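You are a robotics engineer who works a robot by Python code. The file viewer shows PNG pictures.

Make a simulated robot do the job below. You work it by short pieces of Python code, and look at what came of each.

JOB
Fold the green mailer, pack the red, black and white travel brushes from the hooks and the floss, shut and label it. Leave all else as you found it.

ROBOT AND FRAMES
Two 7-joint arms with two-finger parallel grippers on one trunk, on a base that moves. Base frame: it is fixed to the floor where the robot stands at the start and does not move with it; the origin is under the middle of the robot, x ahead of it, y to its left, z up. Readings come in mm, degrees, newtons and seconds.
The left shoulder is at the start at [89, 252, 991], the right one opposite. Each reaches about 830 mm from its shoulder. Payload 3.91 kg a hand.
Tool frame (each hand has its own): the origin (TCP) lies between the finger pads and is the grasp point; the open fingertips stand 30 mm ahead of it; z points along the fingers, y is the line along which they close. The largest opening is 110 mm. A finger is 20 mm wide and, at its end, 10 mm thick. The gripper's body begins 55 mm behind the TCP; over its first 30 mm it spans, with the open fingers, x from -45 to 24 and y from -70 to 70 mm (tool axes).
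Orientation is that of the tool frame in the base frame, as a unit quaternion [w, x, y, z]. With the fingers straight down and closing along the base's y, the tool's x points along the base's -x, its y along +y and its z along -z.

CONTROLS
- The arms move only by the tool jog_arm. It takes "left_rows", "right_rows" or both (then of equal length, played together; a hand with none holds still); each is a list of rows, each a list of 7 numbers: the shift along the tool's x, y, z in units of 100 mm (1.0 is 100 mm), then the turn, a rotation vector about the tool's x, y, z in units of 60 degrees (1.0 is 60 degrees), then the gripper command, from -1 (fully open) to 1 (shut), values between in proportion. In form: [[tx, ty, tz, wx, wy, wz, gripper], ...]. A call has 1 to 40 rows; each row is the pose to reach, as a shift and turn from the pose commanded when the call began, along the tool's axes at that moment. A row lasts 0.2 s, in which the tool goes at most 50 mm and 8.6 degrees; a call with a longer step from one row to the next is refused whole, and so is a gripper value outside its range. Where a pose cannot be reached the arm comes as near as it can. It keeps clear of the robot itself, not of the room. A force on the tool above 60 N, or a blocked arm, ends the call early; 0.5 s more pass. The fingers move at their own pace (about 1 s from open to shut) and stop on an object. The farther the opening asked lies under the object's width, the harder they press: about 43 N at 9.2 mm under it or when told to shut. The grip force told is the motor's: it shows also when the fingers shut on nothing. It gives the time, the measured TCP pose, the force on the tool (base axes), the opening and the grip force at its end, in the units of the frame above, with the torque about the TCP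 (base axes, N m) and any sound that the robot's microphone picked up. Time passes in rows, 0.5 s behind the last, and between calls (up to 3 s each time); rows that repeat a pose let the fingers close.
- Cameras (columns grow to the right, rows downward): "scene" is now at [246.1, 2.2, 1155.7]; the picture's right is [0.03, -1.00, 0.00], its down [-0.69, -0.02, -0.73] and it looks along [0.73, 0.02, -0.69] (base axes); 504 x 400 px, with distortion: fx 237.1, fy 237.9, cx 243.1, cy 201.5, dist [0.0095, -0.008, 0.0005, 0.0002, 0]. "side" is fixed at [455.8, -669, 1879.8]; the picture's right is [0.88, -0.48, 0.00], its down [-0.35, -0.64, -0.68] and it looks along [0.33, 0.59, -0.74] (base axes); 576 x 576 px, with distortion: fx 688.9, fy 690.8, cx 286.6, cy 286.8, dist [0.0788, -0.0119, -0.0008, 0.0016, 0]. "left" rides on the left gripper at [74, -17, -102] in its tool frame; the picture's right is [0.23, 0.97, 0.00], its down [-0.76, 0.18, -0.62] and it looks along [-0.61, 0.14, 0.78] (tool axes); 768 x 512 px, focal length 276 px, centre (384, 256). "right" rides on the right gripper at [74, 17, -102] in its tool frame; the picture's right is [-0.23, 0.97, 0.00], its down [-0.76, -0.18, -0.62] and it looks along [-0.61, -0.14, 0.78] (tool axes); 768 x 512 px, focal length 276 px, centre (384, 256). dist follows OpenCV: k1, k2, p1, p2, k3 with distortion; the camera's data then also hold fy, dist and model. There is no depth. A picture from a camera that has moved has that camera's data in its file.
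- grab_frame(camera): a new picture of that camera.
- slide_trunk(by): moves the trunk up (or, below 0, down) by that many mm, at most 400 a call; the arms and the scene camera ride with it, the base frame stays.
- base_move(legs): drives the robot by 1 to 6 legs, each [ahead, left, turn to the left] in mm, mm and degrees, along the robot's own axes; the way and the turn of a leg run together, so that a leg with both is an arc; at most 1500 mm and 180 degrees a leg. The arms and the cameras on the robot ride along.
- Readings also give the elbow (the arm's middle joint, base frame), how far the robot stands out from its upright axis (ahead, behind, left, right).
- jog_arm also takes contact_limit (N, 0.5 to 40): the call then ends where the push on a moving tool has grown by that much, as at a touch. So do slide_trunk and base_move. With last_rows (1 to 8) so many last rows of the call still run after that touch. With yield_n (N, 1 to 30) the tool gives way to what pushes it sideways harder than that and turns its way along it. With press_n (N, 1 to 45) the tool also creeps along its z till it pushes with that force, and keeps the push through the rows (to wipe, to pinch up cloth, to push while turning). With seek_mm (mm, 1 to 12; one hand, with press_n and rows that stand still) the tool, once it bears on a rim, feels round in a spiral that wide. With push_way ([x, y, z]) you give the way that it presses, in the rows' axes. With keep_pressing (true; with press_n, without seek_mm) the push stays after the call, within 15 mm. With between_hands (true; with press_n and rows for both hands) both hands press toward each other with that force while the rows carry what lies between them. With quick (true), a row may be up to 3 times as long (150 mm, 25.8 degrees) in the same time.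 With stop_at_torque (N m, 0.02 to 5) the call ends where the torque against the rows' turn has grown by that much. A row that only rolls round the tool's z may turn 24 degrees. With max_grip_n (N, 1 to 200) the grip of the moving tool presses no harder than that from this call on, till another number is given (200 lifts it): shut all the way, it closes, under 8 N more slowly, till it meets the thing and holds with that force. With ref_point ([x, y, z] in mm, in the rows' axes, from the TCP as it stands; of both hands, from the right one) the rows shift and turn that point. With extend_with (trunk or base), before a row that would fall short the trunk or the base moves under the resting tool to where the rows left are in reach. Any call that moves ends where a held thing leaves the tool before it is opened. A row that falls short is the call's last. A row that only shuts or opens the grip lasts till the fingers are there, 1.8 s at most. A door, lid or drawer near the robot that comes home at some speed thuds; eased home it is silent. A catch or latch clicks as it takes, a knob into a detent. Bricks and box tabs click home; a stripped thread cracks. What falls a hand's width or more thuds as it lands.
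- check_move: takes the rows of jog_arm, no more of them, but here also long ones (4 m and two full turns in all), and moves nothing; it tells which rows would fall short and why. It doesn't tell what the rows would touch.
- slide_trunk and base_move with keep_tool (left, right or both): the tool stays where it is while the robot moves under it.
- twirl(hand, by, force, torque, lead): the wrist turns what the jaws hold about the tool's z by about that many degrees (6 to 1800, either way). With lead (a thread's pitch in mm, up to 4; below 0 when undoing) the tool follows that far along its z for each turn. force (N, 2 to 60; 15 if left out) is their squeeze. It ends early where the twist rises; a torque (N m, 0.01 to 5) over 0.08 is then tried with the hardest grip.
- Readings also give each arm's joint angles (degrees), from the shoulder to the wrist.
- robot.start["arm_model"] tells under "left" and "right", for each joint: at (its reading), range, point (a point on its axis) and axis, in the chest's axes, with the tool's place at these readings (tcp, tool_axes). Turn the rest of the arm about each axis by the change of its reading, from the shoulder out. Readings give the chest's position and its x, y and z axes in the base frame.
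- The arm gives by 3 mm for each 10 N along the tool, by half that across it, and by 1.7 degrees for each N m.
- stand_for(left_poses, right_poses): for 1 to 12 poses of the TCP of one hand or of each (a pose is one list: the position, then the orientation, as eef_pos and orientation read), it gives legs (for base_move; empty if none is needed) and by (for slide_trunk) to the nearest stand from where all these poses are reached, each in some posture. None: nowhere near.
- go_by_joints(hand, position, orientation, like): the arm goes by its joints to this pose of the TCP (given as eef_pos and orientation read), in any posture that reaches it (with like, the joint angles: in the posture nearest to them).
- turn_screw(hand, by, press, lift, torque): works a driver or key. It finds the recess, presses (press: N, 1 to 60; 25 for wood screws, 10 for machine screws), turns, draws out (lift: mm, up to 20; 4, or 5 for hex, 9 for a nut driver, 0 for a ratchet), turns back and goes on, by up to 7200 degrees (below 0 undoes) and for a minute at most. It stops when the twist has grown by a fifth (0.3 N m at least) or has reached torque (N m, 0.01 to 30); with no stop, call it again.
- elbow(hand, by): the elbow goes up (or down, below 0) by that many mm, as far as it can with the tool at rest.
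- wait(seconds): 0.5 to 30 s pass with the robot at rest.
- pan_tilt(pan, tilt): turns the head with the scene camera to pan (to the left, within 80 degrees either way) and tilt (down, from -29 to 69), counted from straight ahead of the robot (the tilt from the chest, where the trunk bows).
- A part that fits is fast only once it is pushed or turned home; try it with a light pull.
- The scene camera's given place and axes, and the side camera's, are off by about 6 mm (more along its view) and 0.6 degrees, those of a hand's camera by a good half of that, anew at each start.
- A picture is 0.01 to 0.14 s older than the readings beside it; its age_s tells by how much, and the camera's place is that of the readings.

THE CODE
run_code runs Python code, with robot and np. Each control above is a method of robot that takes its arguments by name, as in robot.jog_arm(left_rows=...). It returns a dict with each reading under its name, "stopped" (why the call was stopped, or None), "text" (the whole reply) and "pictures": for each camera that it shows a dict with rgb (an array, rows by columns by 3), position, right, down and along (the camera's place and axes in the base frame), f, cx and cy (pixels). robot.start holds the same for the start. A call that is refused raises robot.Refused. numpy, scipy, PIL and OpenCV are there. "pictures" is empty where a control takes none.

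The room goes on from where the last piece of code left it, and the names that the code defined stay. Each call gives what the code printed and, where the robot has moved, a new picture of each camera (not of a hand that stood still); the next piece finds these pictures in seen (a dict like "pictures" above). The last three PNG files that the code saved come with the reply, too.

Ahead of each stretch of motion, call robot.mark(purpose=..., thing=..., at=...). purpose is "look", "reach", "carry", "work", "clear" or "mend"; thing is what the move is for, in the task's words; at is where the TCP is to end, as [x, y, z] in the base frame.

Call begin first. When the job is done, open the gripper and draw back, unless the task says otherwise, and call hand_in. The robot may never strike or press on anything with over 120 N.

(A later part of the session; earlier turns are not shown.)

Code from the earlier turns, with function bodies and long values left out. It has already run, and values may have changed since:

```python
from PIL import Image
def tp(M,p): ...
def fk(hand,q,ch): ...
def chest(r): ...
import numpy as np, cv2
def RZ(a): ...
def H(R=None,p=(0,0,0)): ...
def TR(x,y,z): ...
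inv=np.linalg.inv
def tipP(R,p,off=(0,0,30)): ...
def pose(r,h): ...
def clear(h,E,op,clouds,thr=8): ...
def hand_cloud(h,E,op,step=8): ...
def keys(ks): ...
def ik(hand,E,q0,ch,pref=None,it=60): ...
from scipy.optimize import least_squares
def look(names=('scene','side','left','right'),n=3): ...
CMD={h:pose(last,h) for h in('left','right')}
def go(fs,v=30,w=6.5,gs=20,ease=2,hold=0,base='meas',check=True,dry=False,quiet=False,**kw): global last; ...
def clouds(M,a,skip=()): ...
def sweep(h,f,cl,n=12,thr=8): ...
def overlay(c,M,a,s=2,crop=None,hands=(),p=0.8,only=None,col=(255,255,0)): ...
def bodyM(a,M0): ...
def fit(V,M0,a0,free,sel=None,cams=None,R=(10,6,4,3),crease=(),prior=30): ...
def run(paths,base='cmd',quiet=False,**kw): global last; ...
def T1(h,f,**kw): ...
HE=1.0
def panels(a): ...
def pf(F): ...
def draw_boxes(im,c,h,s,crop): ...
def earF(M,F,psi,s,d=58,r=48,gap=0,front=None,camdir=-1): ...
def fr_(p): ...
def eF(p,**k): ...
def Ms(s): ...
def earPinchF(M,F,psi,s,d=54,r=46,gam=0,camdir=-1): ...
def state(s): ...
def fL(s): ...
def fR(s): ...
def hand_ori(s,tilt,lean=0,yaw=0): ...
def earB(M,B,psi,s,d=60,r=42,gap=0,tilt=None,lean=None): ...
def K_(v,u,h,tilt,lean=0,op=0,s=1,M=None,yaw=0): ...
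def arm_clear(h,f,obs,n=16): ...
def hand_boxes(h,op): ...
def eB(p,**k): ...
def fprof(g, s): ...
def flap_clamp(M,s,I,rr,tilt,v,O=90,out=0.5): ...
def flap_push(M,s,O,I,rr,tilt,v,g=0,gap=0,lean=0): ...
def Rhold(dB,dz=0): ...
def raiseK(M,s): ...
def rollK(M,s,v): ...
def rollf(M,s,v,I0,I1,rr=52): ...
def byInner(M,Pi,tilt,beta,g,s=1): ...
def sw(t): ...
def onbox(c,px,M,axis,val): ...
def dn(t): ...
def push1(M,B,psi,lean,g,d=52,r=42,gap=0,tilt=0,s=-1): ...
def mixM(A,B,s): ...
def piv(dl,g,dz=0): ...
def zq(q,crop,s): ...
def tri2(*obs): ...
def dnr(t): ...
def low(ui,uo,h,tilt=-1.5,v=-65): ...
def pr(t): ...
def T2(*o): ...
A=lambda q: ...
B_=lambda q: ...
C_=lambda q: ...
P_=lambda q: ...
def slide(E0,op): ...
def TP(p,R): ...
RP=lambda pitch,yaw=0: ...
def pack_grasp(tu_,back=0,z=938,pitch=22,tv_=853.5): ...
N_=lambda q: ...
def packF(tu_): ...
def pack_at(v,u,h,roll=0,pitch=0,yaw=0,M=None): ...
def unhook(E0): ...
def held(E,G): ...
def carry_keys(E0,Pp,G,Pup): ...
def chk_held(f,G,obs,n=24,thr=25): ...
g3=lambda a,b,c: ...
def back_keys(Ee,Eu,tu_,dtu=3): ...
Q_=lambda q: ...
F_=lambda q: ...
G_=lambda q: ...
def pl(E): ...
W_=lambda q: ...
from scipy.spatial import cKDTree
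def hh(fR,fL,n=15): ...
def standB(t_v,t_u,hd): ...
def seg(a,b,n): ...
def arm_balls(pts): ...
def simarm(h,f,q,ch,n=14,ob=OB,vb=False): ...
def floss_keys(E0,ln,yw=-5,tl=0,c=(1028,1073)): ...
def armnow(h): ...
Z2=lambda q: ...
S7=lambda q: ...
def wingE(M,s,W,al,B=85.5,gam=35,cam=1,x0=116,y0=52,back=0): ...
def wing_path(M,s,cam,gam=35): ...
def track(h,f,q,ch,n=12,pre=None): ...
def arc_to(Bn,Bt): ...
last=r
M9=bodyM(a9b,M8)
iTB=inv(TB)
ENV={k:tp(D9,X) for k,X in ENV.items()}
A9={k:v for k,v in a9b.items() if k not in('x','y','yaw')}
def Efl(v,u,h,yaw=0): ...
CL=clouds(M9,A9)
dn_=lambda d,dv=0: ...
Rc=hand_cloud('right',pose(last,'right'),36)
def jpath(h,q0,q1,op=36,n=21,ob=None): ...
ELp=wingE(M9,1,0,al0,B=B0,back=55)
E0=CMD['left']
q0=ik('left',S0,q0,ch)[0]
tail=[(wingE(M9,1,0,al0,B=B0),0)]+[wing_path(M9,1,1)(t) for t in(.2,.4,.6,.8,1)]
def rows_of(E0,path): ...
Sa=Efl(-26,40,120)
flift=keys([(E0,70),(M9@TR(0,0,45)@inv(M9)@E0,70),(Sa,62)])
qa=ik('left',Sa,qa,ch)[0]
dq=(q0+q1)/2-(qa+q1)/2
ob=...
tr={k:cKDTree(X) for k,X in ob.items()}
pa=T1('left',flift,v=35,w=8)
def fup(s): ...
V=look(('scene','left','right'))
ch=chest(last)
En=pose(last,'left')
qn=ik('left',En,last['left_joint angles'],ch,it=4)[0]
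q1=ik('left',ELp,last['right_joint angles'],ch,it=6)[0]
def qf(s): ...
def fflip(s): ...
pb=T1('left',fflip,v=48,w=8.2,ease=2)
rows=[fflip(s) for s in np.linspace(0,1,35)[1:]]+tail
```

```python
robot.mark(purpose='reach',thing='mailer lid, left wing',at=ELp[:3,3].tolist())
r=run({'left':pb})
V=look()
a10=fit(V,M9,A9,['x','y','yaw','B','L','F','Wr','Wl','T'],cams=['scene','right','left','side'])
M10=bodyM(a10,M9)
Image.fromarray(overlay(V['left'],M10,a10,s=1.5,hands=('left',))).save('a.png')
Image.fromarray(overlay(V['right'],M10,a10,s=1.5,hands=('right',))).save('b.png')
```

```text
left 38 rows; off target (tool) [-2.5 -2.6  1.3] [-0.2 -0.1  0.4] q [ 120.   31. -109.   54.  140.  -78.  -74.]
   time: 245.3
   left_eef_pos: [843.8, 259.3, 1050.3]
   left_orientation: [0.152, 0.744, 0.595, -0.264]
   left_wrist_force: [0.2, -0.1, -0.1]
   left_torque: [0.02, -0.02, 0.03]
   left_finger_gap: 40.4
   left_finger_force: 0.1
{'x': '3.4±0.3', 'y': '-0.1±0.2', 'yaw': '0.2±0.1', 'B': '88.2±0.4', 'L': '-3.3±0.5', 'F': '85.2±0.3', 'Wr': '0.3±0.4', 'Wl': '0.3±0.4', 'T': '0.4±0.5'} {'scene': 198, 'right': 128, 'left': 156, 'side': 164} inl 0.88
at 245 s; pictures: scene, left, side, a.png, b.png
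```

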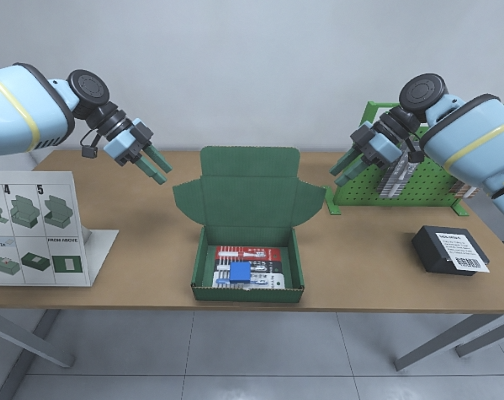

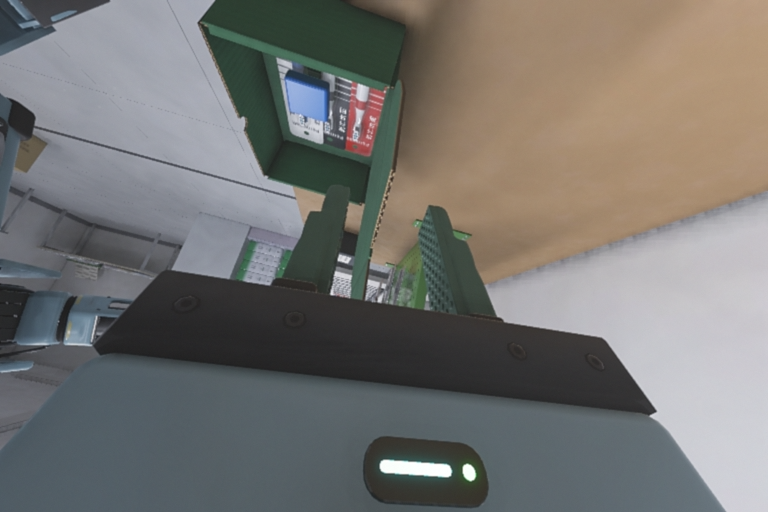

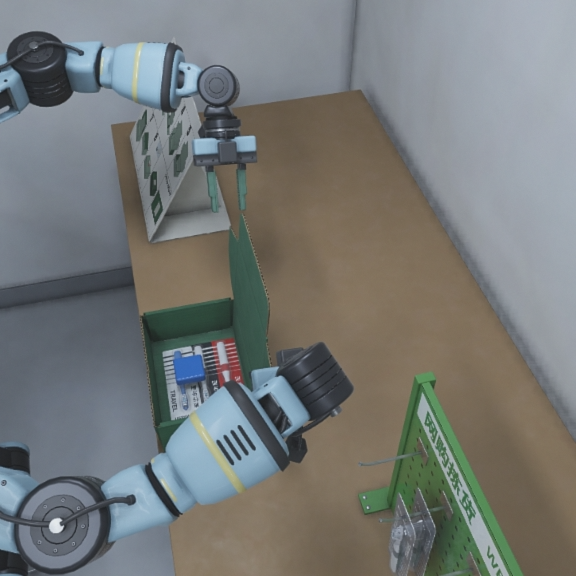

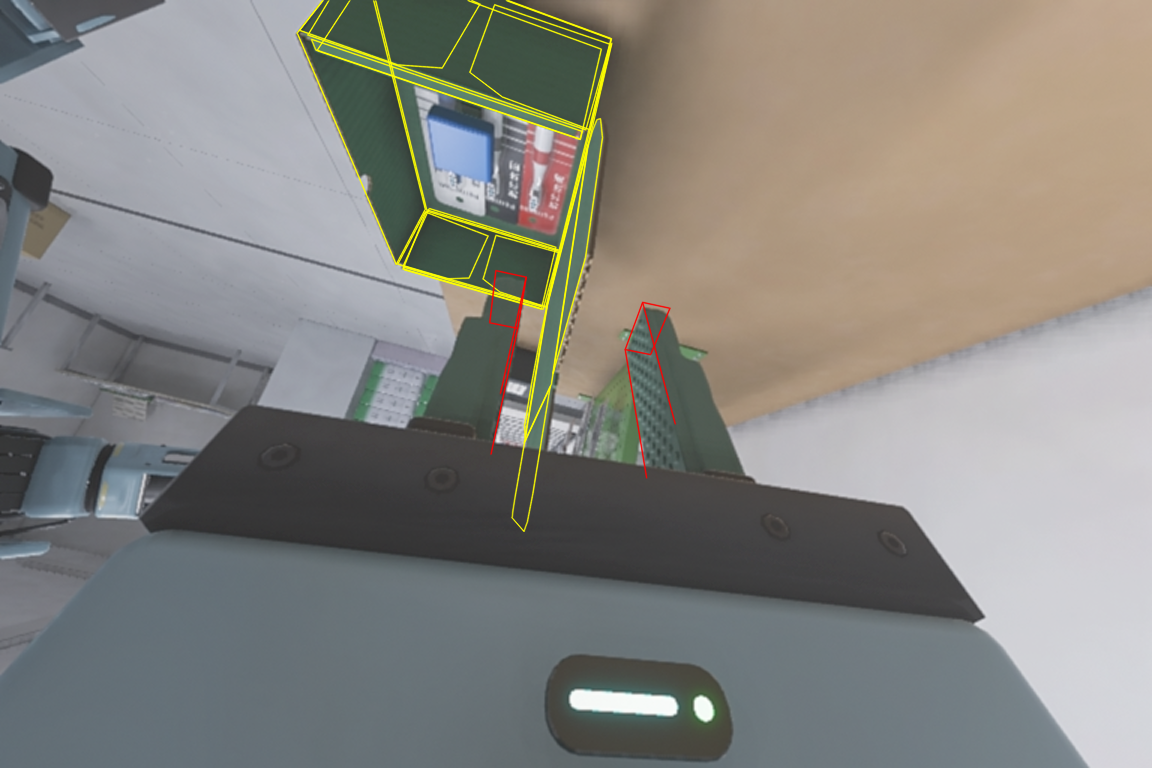

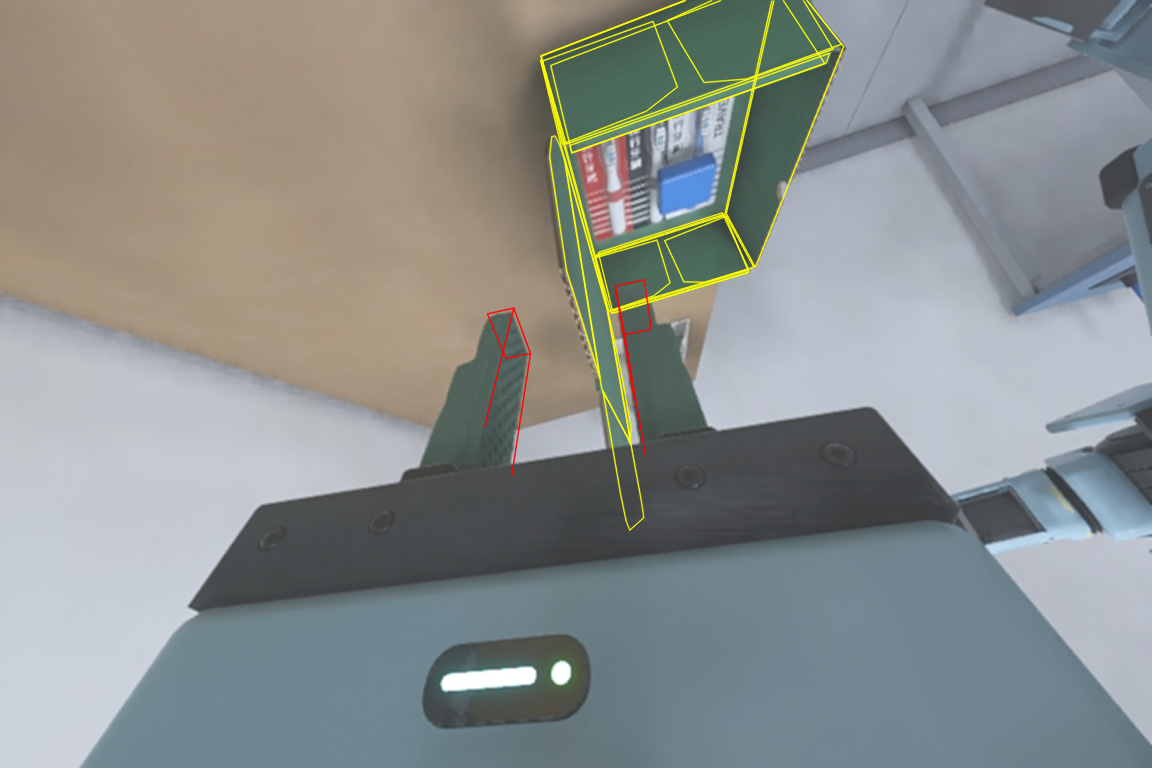

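```python
A10={k:v for k,v in a10.items() if k not in('x','y','yaw')};B0=A10['B'];al0=A10['B']+A10['L']-90
def AA(W,al,T=0,**k): return {**A10,'L':90-B0+al,'Wl':W,'Wr':W,'T':T,**k}
Wt=lambda t:np.interp(t,[0,.6,1],[0,92,92]);At=lambda t:np.interp(t,[0,.5,1],[al0,0,50])
fw={h:(lambda t,s=s:(wingE(M10,s,Wt(t),At(t),B=B0),0)) for h,s in(('left',1),('right',-1))}
for h,n in(('left','Wl'),('right','Wr')):
    print(h);sweep(h,lambda t:(fw[h](t)[0],3),lambda t:{**clouds(M10,AA(Wt(t),At(t)),skip=(n,)),**ENV},n=11,thr=25)
print(hh(fw['right'],fw['left']))
ts=np.linspace(0,1,21)
print(robot.check_move(**{h+'_rows':rows_of(CMD[h],[fw[h](t) for t in ts]) for h in fw})['text'])
for h in fw: print(h,np.round((inv(CMD[h])@pose(last,h))[:3,3],1),np.round((inv(fw[h](0)[0])@pose(last,h))[:3,3],1))
print(HE)
```

```text
left
1.0 [('f+', 'Ol', 23.9), ('f+', 'Sl', 23.0), ('f-', 'Sl', 24.1), ('F+', 'Sl', 24.4), ('f+', 'Il', 24.2), ('f-', 'Il', 24.8)]
right
1.0 [('f-', 'Or', 23.9), ('f+', 'Sr', 24.1), ('f-', 'Sr', 23.0), ('F-', 'Sr', 24.4), ('f+', 'Ir', 24.8), ('f-', 'Ir', 24.2)]
[322, 317, 309, 298, 271, 233, 194, 158, 124, 107, 107, 107, 107, 107, 107]
every row is in reach
left [-2.5 -2.6  1.3] [ -2.7  -0.6 -53.5]
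right [ 0.7  1.1 -1.3] [  1.1   0.7 -56.3]
1.0
at 245 s; pictures: scene, side
```

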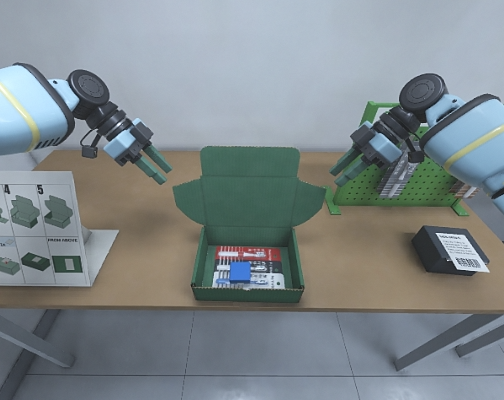

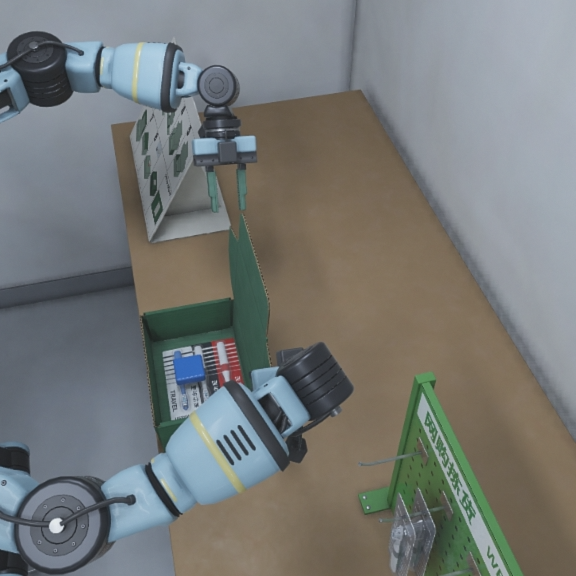

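```python
robot.mark(purpose='reach',thing='mailer lid wings',at=fw['right'](0)[0][:3,3].tolist())
P={}
for h in fw:
    G=fw[h](0)[0]@TR(0,-0.0,0)
    P[h]=[(mixM(CMD[h],G,s),op) for s,op in((.2,36),(.5,32),(.8,26),(.95,20),(1,14),(1,0),(1,0))]
r=run(P)
V=look()
a11=fit(V,M10,A10,['x','y','yaw','B','L','F','Wr','Wl','T'],cams=['scene','right','left','side'])
M11=bodyM(a11,M10)
for h,n in(('left','Wl'),('right','Wr')): print(h,np.round(inv(M11@panels(a11)[n][0])@pose(last,h)@TR(0,0,30),2))
Image.fromarray(overlay(V['left'],M11,a11,s=2.5,crop=(180,0,560,330),hands=('left',))).save('a.png')
Image.fromarray(overlay(V['right'],M11,a11,s=2.5,crop=(220,0,600,330),hands=('right',))).save('b.png')
```

```text
left 7 rows; off target (tool) [-0.5 -2.6  0.7] [-0.3  0.  -0.1] q [ 116.   30. -108.   58.  138.  -71.  -72.]
right 7 rows; off target (tool) [-1.3  0.1 -2.9] [0.4 0.  0. ] q [ 93.  30. -58.  60.  98. -90. -61.]
   time: 247.3
   left_eef_pos: [830.8, 232.3, 1005.0]
   left_orientation: [0.153, 0.741, 0.599, -0.262]
   left_wrist_force: [0.3, -0.1, -0.7]
   left_mean force: [0.33, -0.44, 0.36]
   left_torque: [-0.02, -0.05, 0.03]
   left_finger_gap: 1.7
   left_finger_force: 42.8
   right_eef_pos: [744.0, -130.3, 1008.5]
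   right_orientation: [0.212, -0.576, 0.76, 0.216]
   right_wrist_force: [0.2, 0.0, 0.1]
   right_mean force: [0.49, 0.32, 0.18]
   right_torque: [-0.01, -0.03, -0.05]
   right_finger_gap: 1.6
   right_finger_force: 42.8
{'x': '-1.0±0.3', 'y': '0.2±0.2', 'yaw': '0.2±0.1', 'B': '89.1±0.4', 'L': '-3.5±0.6', 'F': '84.8±0.3', 'Wr': '-0.6±0.6', 'Wl': '-1.2±0.5', 'T': '-0.3±0.9'} {'scene': 188, 'right': 118, 'left': 109, 'side': 150} inl 0.87
left [[ -0.6  -0.   -0.8 115.8]
 [  0.8   0.   -0.6  50.7]
 [  0.   -1.   -0.   -0.7]
 [  0.    0.    0.    1. ]]
right [[ -0.6   0.   -0.8 119.2]
 [ -0.8   0.    0.6 -53.2]
 [  0.    1.   -0.   -2.7]
 [  0.    0.    0.    1. ]]
at 247 s; pictures: scene, right, left, side, a.png, b.png
```

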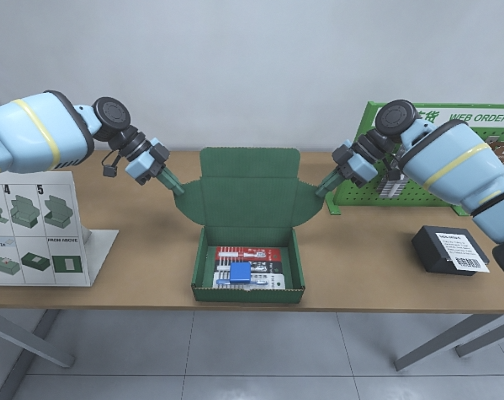

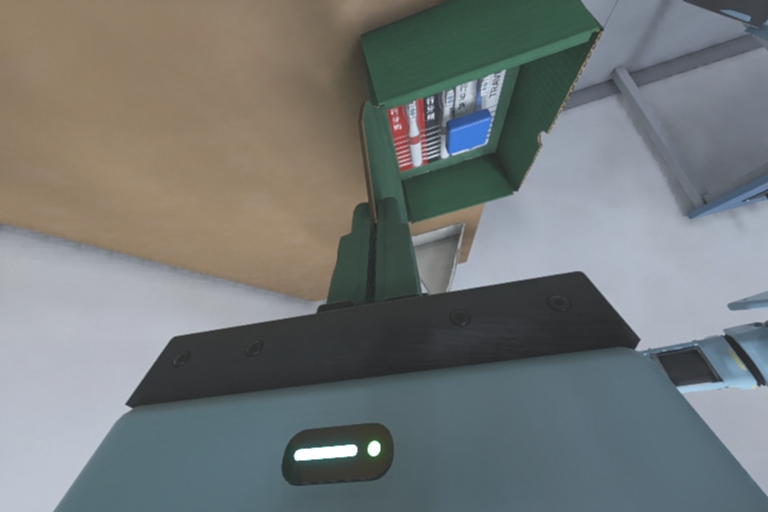

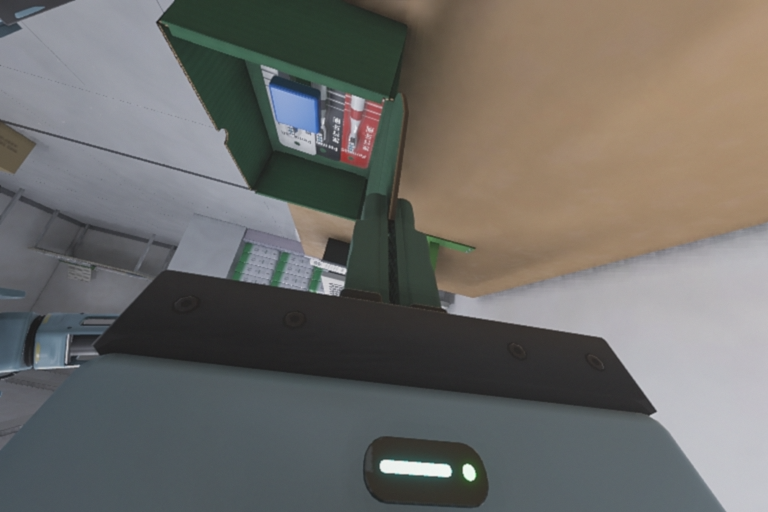

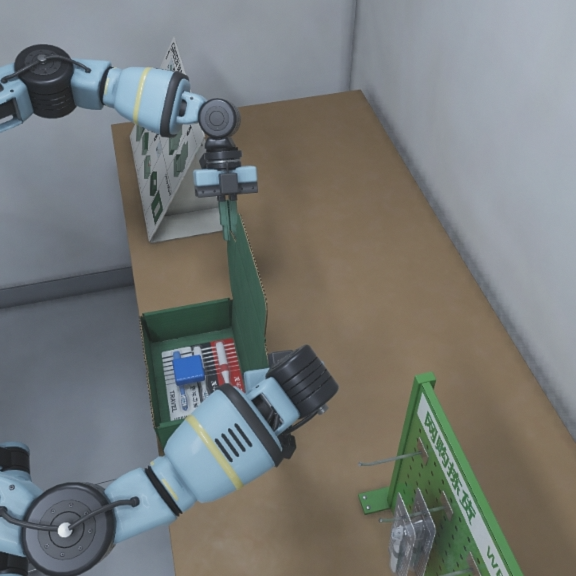

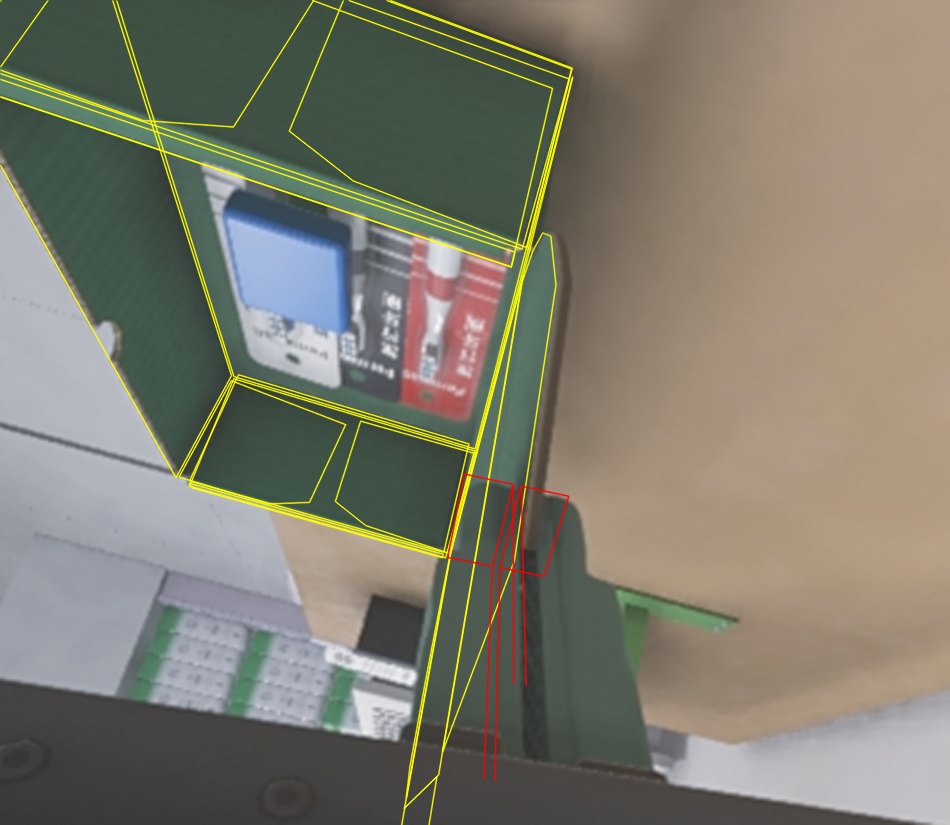

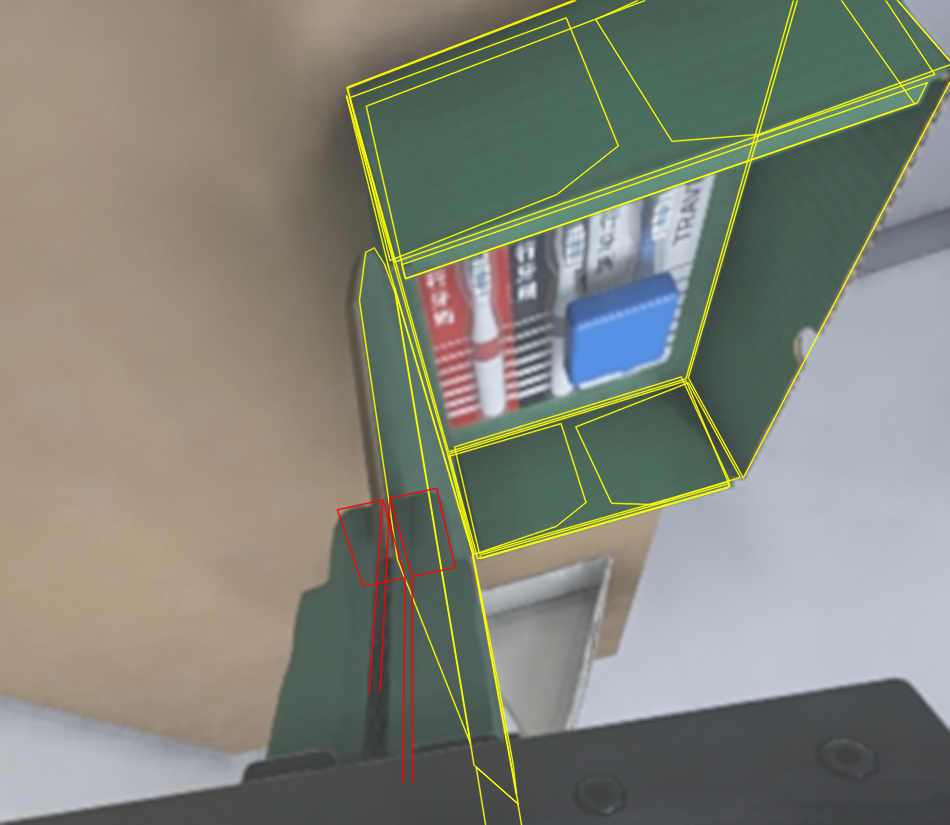

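```python
B0=88.5;al1=a11['B']+a11['L']-90
A11={**{k:v for k,v in a11.items() if k not in('x','y','yaw')},'B':B0}
def AA(W,al,T=0,**k): return {**A11,'L':90-B0+al,'Wl':W,'Wr':W,'T':T,**k}
WN={'left':'Wl','right':'Wr'}
def rs(x):
    M=M11@TR(x[0],0,0)@H(RZ(x[1]));return [tp(inv(M@panels(AA(0,al1))[WN[h]][0]),tp(pose(last,h),[0,0,22]))[2] for h in WN]
x=least_squares(rs,[0,0]).x;Mw=M11@TR(x[0],0,0)@H(RZ(x[1]));print(x,al1)
Gw={h:inv(Mw@panels(AA(0,al1))[WN[h]][0])@pose(last,h) for h in WN}
def EW(h,W,al,M=None): return (Mw if M is None else M)@panels(AA(W,al))[WN[h]][0]@Gw[h]
Wt=lambda t:np.interp(t,[0,1],[0,93]);At=lambda t:np.interp(t,[0,.55,1],[al1,0,14])
f1_={h:(lambda t,h=h:(EW(h,Wt(t),At(t)),0)) for h in WN}
for t in(.5,.7,.85,1):
    c=clouds(Mw,AA(Wt(t),At(t)));print(t,round(cKDTree(np.vstack([c['Sl'],c['Il'],c['Ol']])).query(c['Wl'])[0].min(),1))
robot.mark(purpose='work',thing='mailer lid wings',at=f1_['right'](1)[0][:3,3].tolist())
r=go(f1_,v=20,w=4.5,hold=2,contact_limit=None) if False else go(f1_,v=20,w=4.5,hold=2)
V=look()
a12=fit(V,Mw,AA(93,14),['x','y','yaw','B','L','Wr','Wl','T'],cams=['scene','right','left','side'])
M12=bodyM(a12,Mw)
Image.fromarray(overlay(V['left'],M12,a12,s=1.5)).save('a.png')
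Image.fromarray(overlay(V['right'],M12,a12,s=1.5)).save('b.png')
```

```text
[1.8 0.2] -4.414010500358742
0.5 3.2
0.7 2.5
0.85 2.6
1 3.2
left 26 rows; off target (tool) [-1.1 -3.5 -3.2] [ 0.  -0.2  0.5] q [ 120.   29. -115.  124.   35.  -80.  110.]
right 26 rows; off target (tool) [-0.2 -1.3  0.3] [-0.1  0.2 -0.3] q [ 77.  33. -69. 125.  18. -98.  76.]
   time: 252.6
   left_eef_pos: [703.9, 187.3, 988.1]
   left_orientation: [0.413, 0.086, 0.906, -0.048]
   left_wrist_force: [0.9, -1.9, 2.4]
   left_mean force: [0.12, -3.09, 2.92]
   left_torque: [0.09, 0.05, -0.28]
   left_finger_gap: 1.7
   left_finger_force: 43.0
   right_eef_pos: [648.9, -33.3, 987.5]
   right_orientation: [0.41, 0.136, 0.9, -0.051]
   right_wrist_force: [1.4, 2.4, -2.6]
   right_mean force: [1.19, 2.59, -1.88]
   right_torque: [-0.26, 0.02, 0.24]
   right_finger_gap: 1.6
   right_finger_force: 43.0
{'x': '-3.3±0.5', 'y': '-1.4±0.4', 'yaw': '-0.7±0.2', 'B': '87.7±0.9', 'L': '16.5±1.4', 'Wr': '93.7±0.5', 'Wl': '94.2±1.1', 'T': '1.0±1.2'} {'scene': 70, 'right': 25, 'left': 25, 'side': 112} inl 0.86
at 253 s; pictures: scene, right, left, side, a.png, b.png
```

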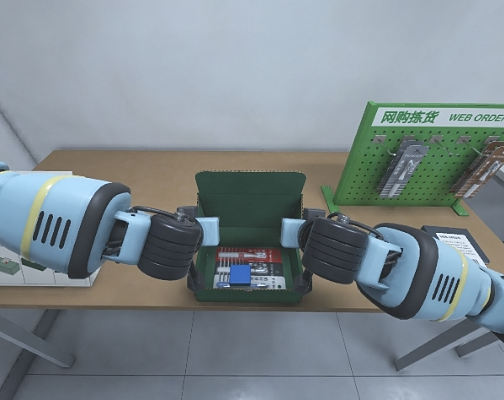

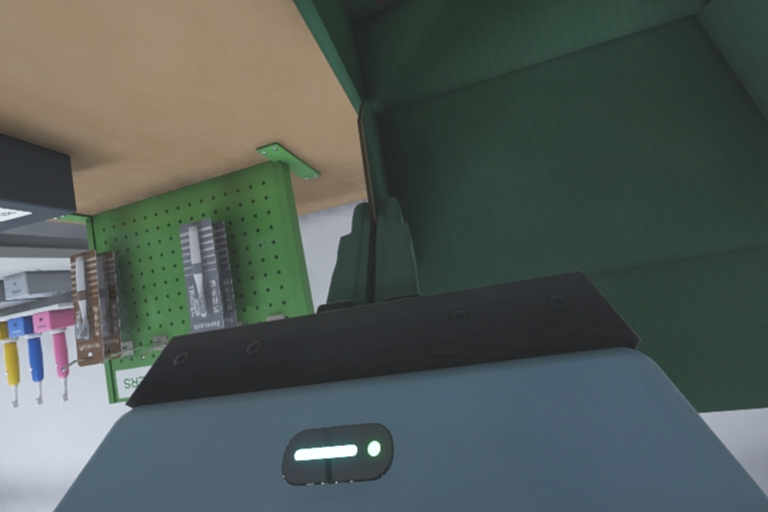

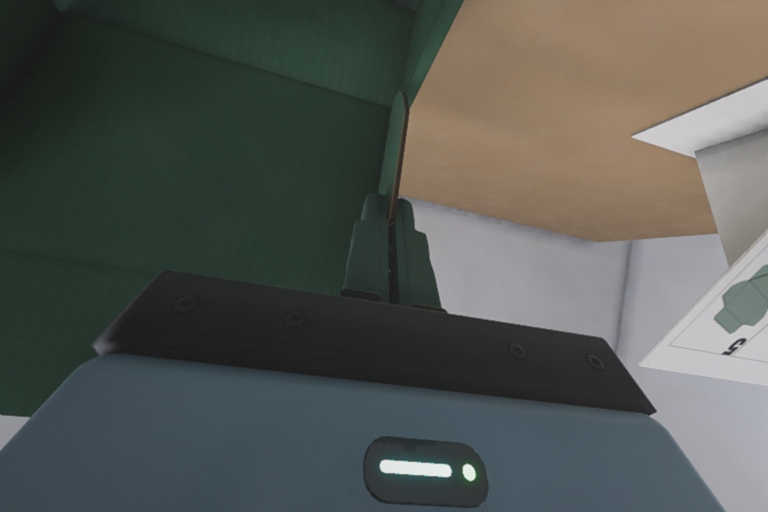

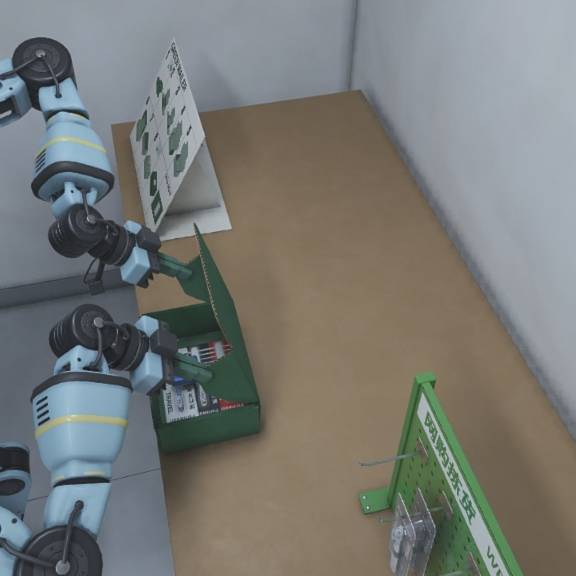

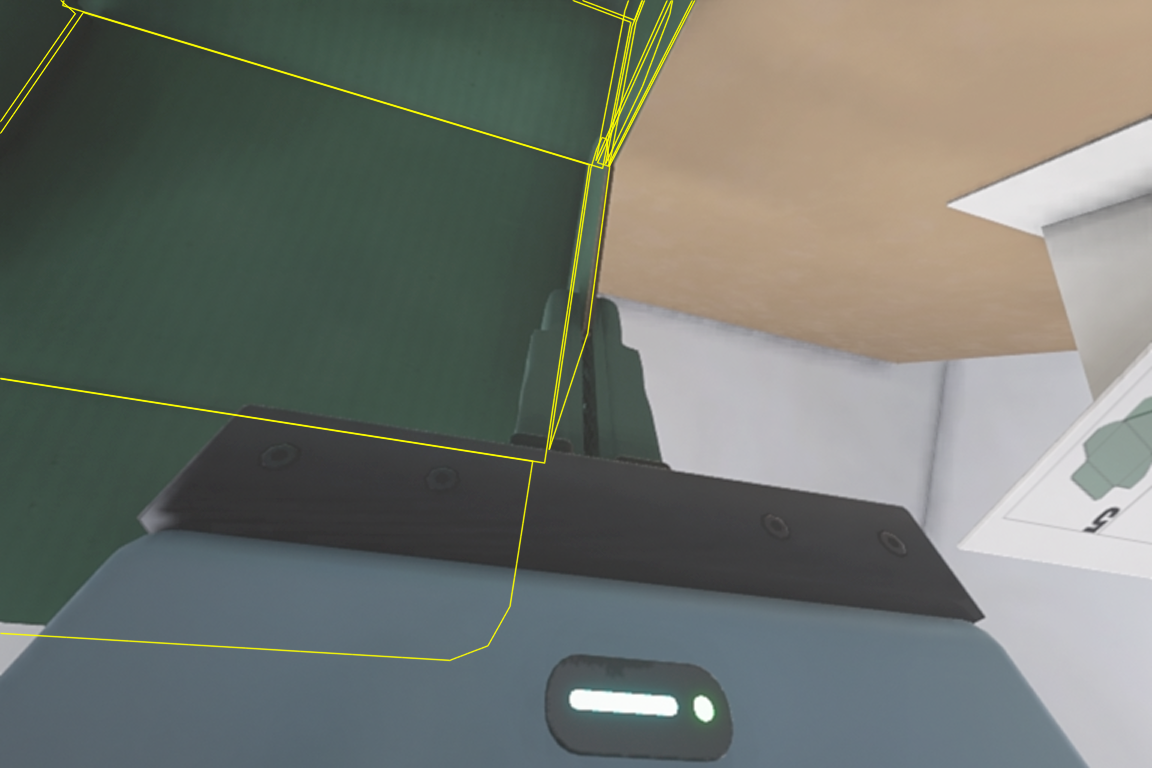

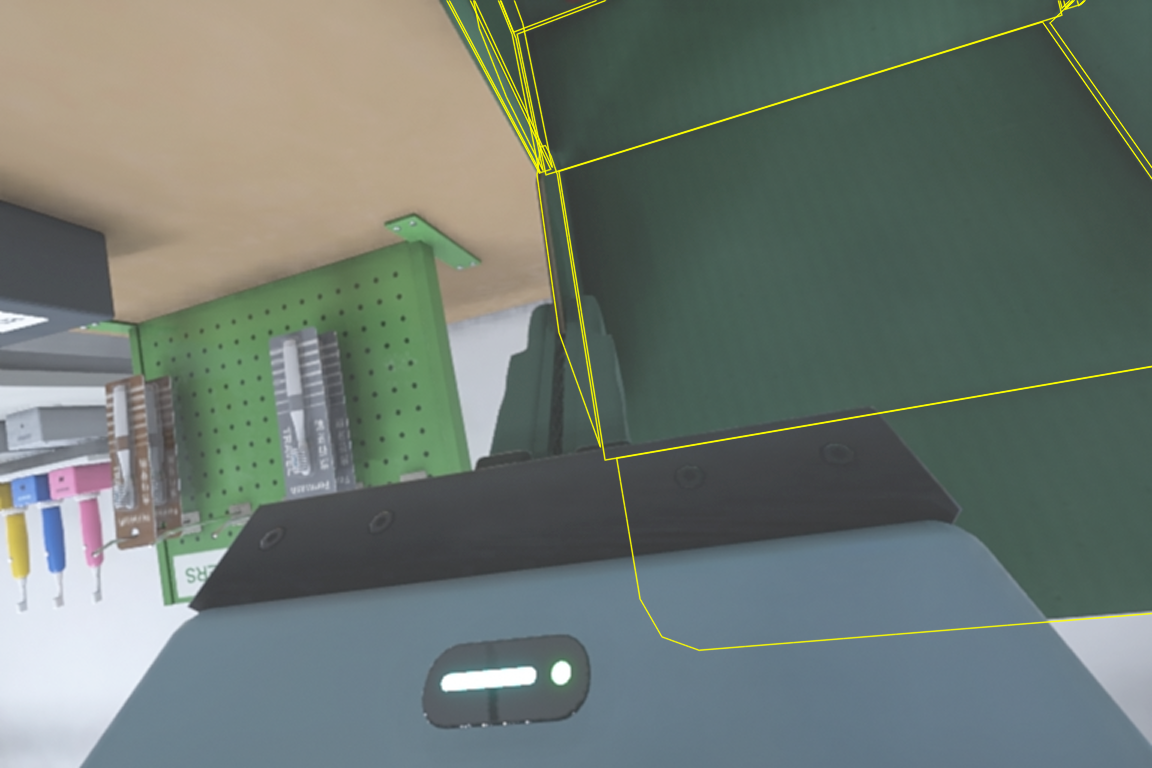

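```python
f2_={h:(lambda t,h=h:(EW(h,93+min(1,3*t),14+37*t),0)) for h in WN}
robot.mark(purpose='work',thing='mailer lid',at=f2_['right'](1)[0][:3,3].tolist())
r=go(f2_,v=14,w=3.2,hold=2,contact_limit=10)
V=look()
a13=fit(V,M12,AA(94,51),['x','y','yaw','B','L','Wr','Wl','T','F','tilt','z'],cams=['scene','right','left','side'])
M13=bodyM(a13,M12)
Image.fromarray(overlay(V['left'],M13,a13,s=1.5)).save('a.png')
Image.fromarray(overlay(V['right'],M13,a13,s=1.5)).save('b.png')
Image.fromarray(overlay(V['side'],M13,a13,s=4,crop=(60,240,300,480))).save('c.png')
```

```text
left 16 rows; off target (tool) [-0.4 -2.3 -2.7] [ 0.1 -0.   0.6] q [  93.   21. -129.  118.  -24. -109.  125.]
right 16 rows; off target (tool) [-0.6 -0.2  0.3] [ 0.2  0.2 -0.1] q [ 62.  34. -94. 119. -46. -92. 100.]
   time: 257.4
   left_eef_pos: [652.2, 199.6, 901.9]
   left_orientation: [0.676, 0.058, 0.729, -0.087]
   left_wrist_force: [-0.8, -0.8, 1.9]
   left_mean force: [-0.04, -1.3, 2.36]
   left_torque: [0.21, -0.12, -0.04]
   left_finger_gap: 1.7
   left_finger_force: 42.7
   right_eef_pos: [598.3, -18.9, 901.4]
   right_orientation: [0.677, 0.126, 0.722, -0.073]
   right_wrist_force: [1.3, 1.7, -1.6]
   right_mean force: [1.14, 0.89, -1.05]
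   right_torque: [-0.21, 0.21, -0.06]
   right_finger_gap: 1.6
   right_finger_force: 42.6
{'x': '1.3±0.8', 'y': '-2.3±0.6', 'yaw': '-0.3±0.2', 'B': '93.6±0.8', 'L': '46.4±1.0', 'Wr': '95.8±1.0', 'Wl': '91.8±1.0', 'T': '4.6±1.4', 'F': '84.0±0.5', 'tilt': '-2.4±0.4', 'z': '-2.0±0.7'} {'scene': 76, 'right': 18, 'left': 17, 'side': 97} inl 0.85
at 257 s; pictures: scene, right, left, side, a.png, b.png, c.png
```

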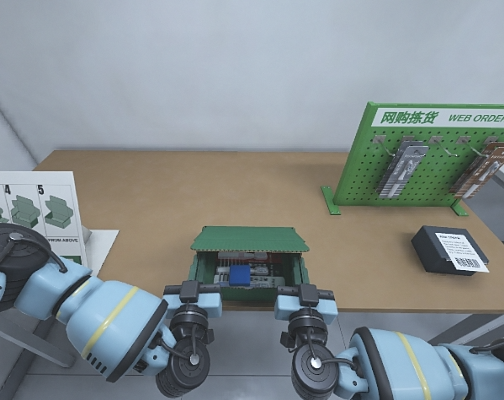

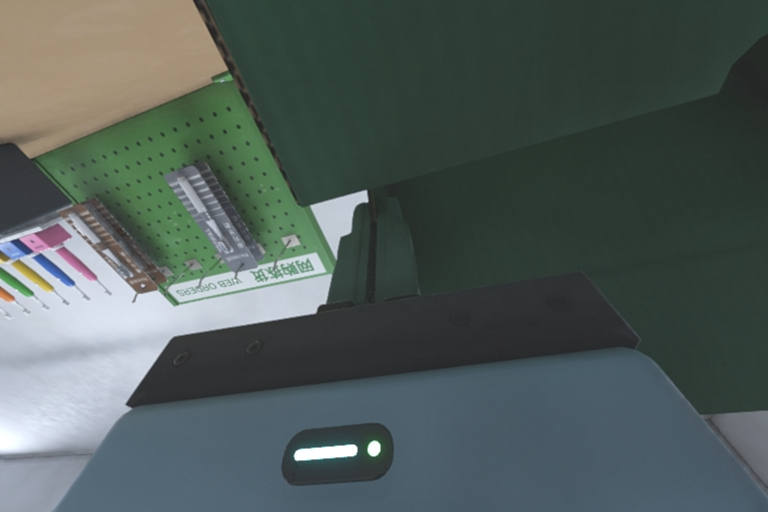

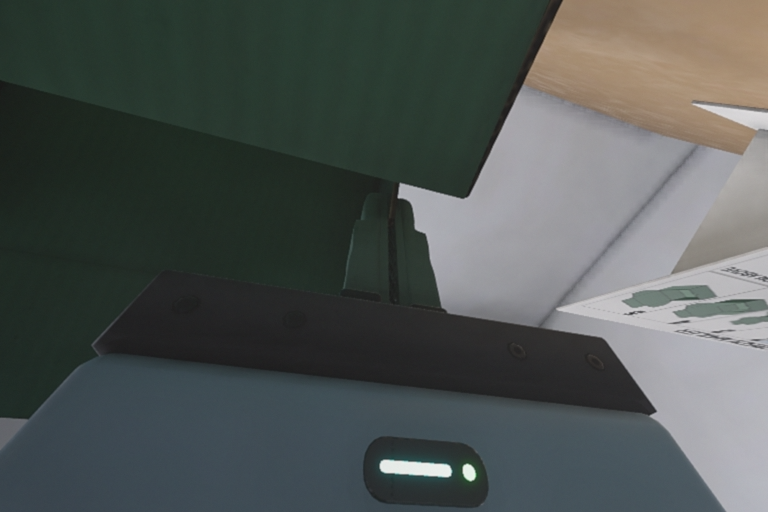

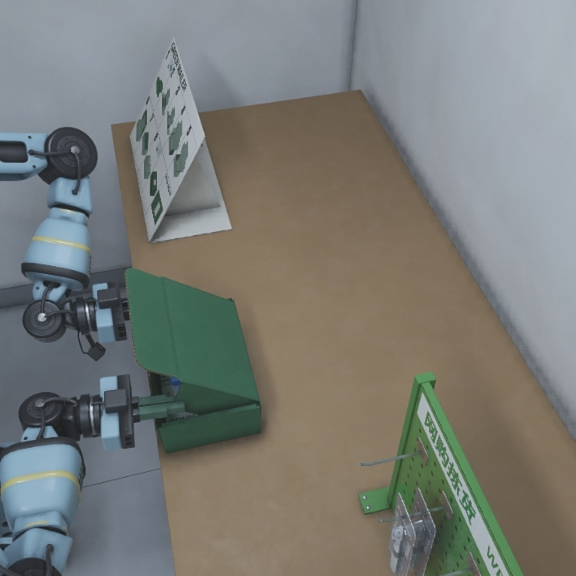

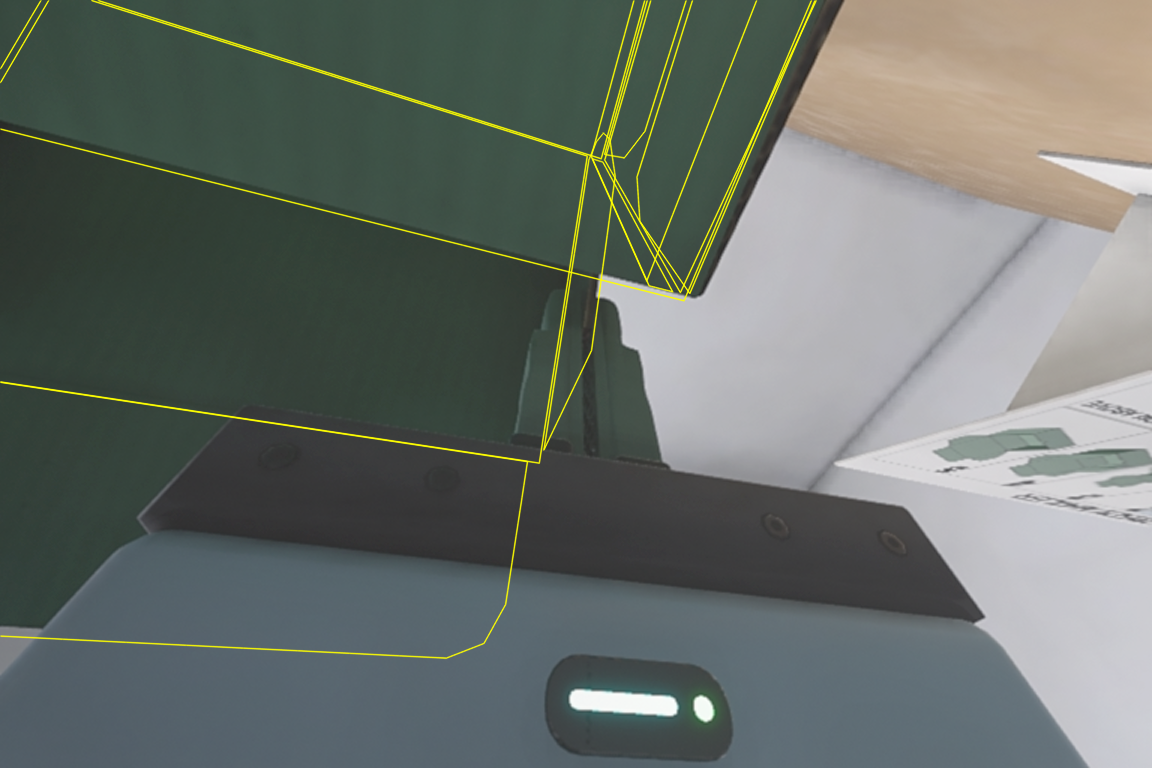

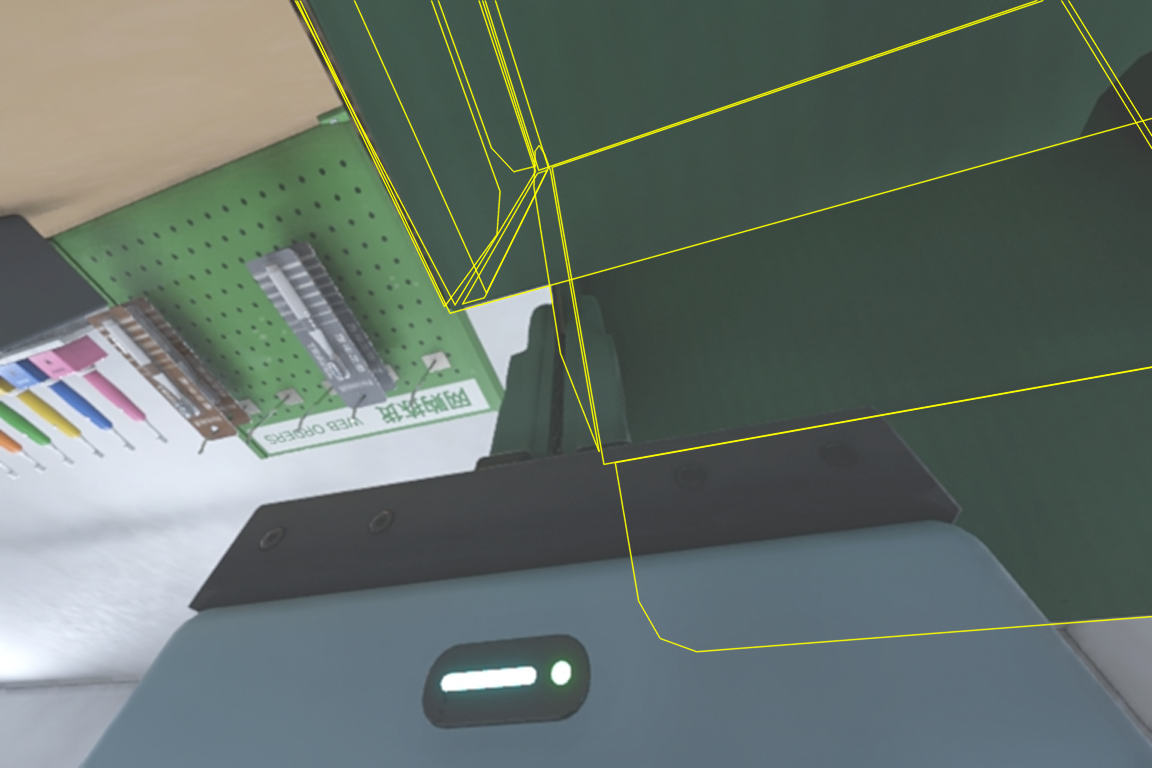

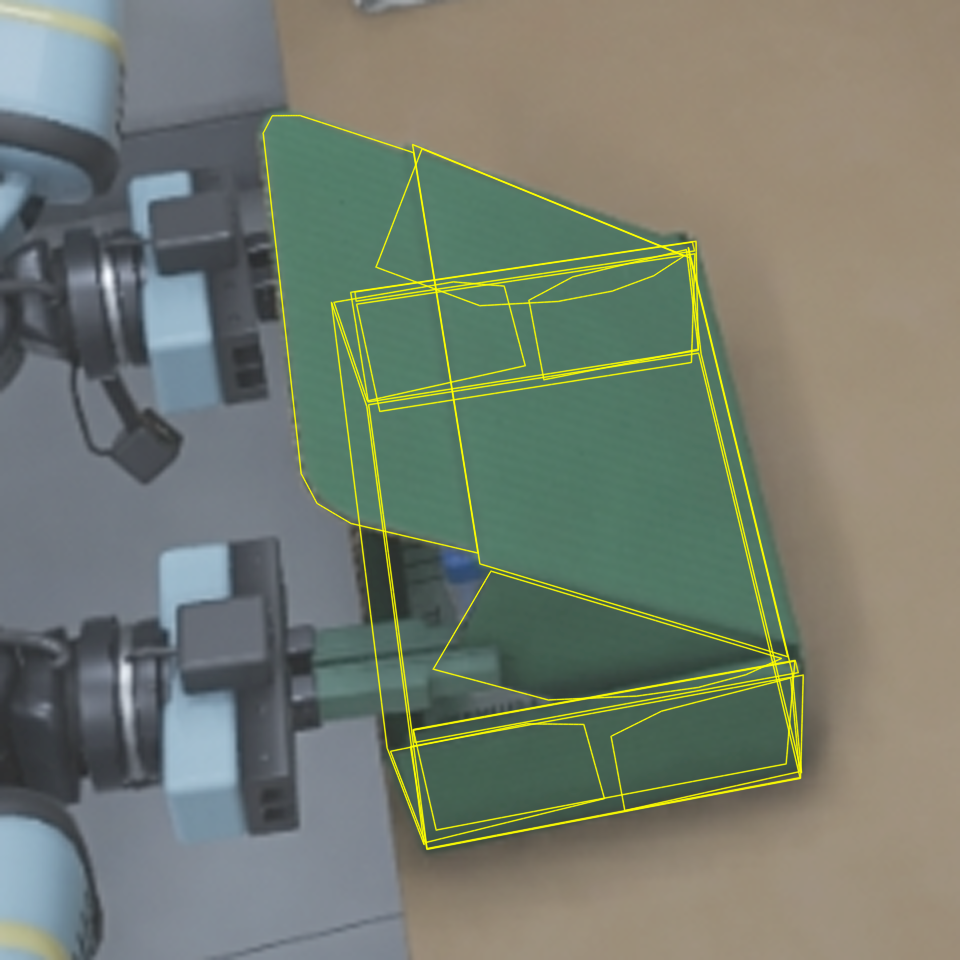

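```python
a13=fit(V,M12,AA(94,51),['x','y','yaw','B','L','T','F'],cams=['scene','right','left','side'],crease=('T',)) if False else fit(V,M12,AA(94,51),['x','y','yaw','B','L','T','F'],cams=['scene','right','left','side'])
M13=bodyM(a13,M12);A13={k:v for k,v in a13.items() if k not in('x','y','yaw')}
for h in WN:
    Pw=pose(last,h)@inv(Gw[h]);Q=inv(M13)@Pw;print(h,'wing frame from hand',Q[:3,3].round(1),'alpha',np.degrees(np.arctan2(-Q[0,0],Q[2,0])).round(1))
print('hinge',(panels(A13)['L'][0])[:3,3].round(1),np.round(iTB@M13,2))
B0=A13['B'];al2=A13['B']+A13['L']-90
def AA(al,T,W=90,**k): return {**A13,'L':90-B0+al,'Wl':W,'Wr':W,'T':T,**k}
def tuckE(M,al,T,lean=30,d1=60,u=-25,off=0,yaw=0,**k):
    PT=M@panels(AA(al,T,**k))['T'][0];R=M[:3,:3]@hand_ori(-1,0,lean,yaw)
    n=-PT[:3,2];sx=1 if n@R[:,0]<0 else -1
    p=tp(PT,[d1 if sx>0 else d1-20,u,-1.1-off]);return H(R,p-R@np.array([10.*sx,0,30]))
ER0=pose(last,'right');print(np.round(inv(M13)@ER0,2))
def KB(v,u,h,lean,tilt=0,s=-1,yaw=0,M=None): return (M13 if M is None else M)@tipP(hand_ori(s,tilt,lean,yaw),[v,u,h])
fRt=keys([(ER0,16),(ER0@TR(-2,0,-36),16),(KB(-98,-150,165,70),24),(KB(-112,-152,232,50),40),(KB(-96,-95,268,34),56),(tuckE(M13,al2,0,off=24,u=-35),60),(tuckE(M13,al2,0,off=6),60)])
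CL=clouds(M13,AA(al2,A13['T']));Lc=hand_cloud('left',pose(last,'left'),3)
sweep('right',fRt,{**CL,'Lhand':Lc},n=25,thr=16)
print('fold')
for T in(0,20,40,50,60,65,70,75):
    c=clouds(M13,AA(al2,T));E=tuckE(M13,al2,T)
    print(T,tp(inv(M13),tp(E,[0,0,30])).round(0),'tuck-L',cKDTree(Lc).query(c['T'])[0].min().round(1),clear('right',E,60,{**c,'Lhand':Lc},8))
ch=chest(last)
print(simarm('right',fRt,last['right_joint angles'],ch,ob={**ENV,'L':Lc}))
go({'right':fRt},v=40,w=7,dry=True);
```

```text
{'x': '2.4±0.6', 'y': '-1.4±0.4', 'yaw': '0.0±0.2', 'B': '89.6±0.5', 'L': '50.7±0.7', 'T': '1.0±1.2', 'F': '83.5±0.7'} {'scene': 76, 'right': 17, 'left': 16, 'side': 90} inl 0.78
left wing frame from hand [ 83.1 119.7  85.3] alpha 51.0
right wing frame from hand [  88.5 -115.3   84.5] alpha 50.8
hinge [85.2  0.  85.3] [[  1.    0.    0.  645. ]
 [ -0.    1.    0.  235.8]
 [ -0.   -0.    1.  780.9]
 [  0.    0.    0.    1. ]]
[[  -0.1    0.     1.   -67.3]
 [   0.1    1.    -0.  -111.5]
 [  -1.     0.1   -0.1  120.4]
 [   0.     0.     0.     1. ]]
0.0 [('f+', 'Wr', 13.2), ('f-', 'Wr', 1.0), ('F+', 'Wr', 13.8), ('F-', 'Wr', 0.7)]
0.04 [('f+', 'Wr', 15.4), ('f-', 'Wr', -0.8), ('F-', 'Wr', 7.2)]
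0.08 [('f-', 'Wr', 4.1)]
0.12 [('f-', 'Wr', 14.2)]
1.0 [('f+', 'T', 8.1), ('f-', 'T', 8.1), ('F+', 'T', 14.3), ('F-', 'T', 14.3)]
fold
0 [-78. -25. 234.] tuck-L 60.3 [('f+', 'T', 1.1), ('f-', 'T', 1.1), ('F+', 'T', 7.0), ('F-', 'T', 7.0)]
20 [-89. -25. 217.] tuck-L 45.1 [('f+', 'T', 1.1), ('f-', 'T', 1.1)]
40 [-93. -25. 196.] tuck-L 19.6 [('f+', 'T', 1.1), ('f-', 'T', 1.1)]
50 [-92. -25. 186.] tuck-L 7.3 [('f+', 'T', 1.1), ('f-', 'T', 1.1)]
60 [-90. -25. 176.] tuck-L 7.5 [('f+', 'T', 1.1), ('f-', 'T', 1.1)]
65 [-88. -25. 171.] tuck-L 10.4 [('f+', 'T', 1.1), ('f-', 'T', 1.1)]
70 [-86. -25. 166.] tuck-L 11.1 [('f+', 'T', 1.1), ('f-', 'T', 1.1)]
75 [-84. -25. 163.] tuck-L 10.0 [('f+', 'T', 1.2), ('f-', 'T', 1.2)]
({'table': (151, 0.0), 'packs': (292, 1.0), 'board': (345, 1.0), 'card': (493, 1.0), 'printer': (211, 0.46), 'L': (113, 0.08)}, [116.0, 20.0, -92.0, 122.0, 65.0, -94.0, 102.0], np.float64(0.0), [497.0, -94.0, 1223.0])
13 rows; right hand would fall short: row 5, 6, 7, 8, 9, 10 (row 5: joint 4 at its end (1 is at the shoulder); short by 16.0 mm and 4.0 degrees; another posture of the arm reaches the last pose; with extend_with the robot looks for a place from which the rows are in reach)
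at 257 s; pictures: scene, side
```

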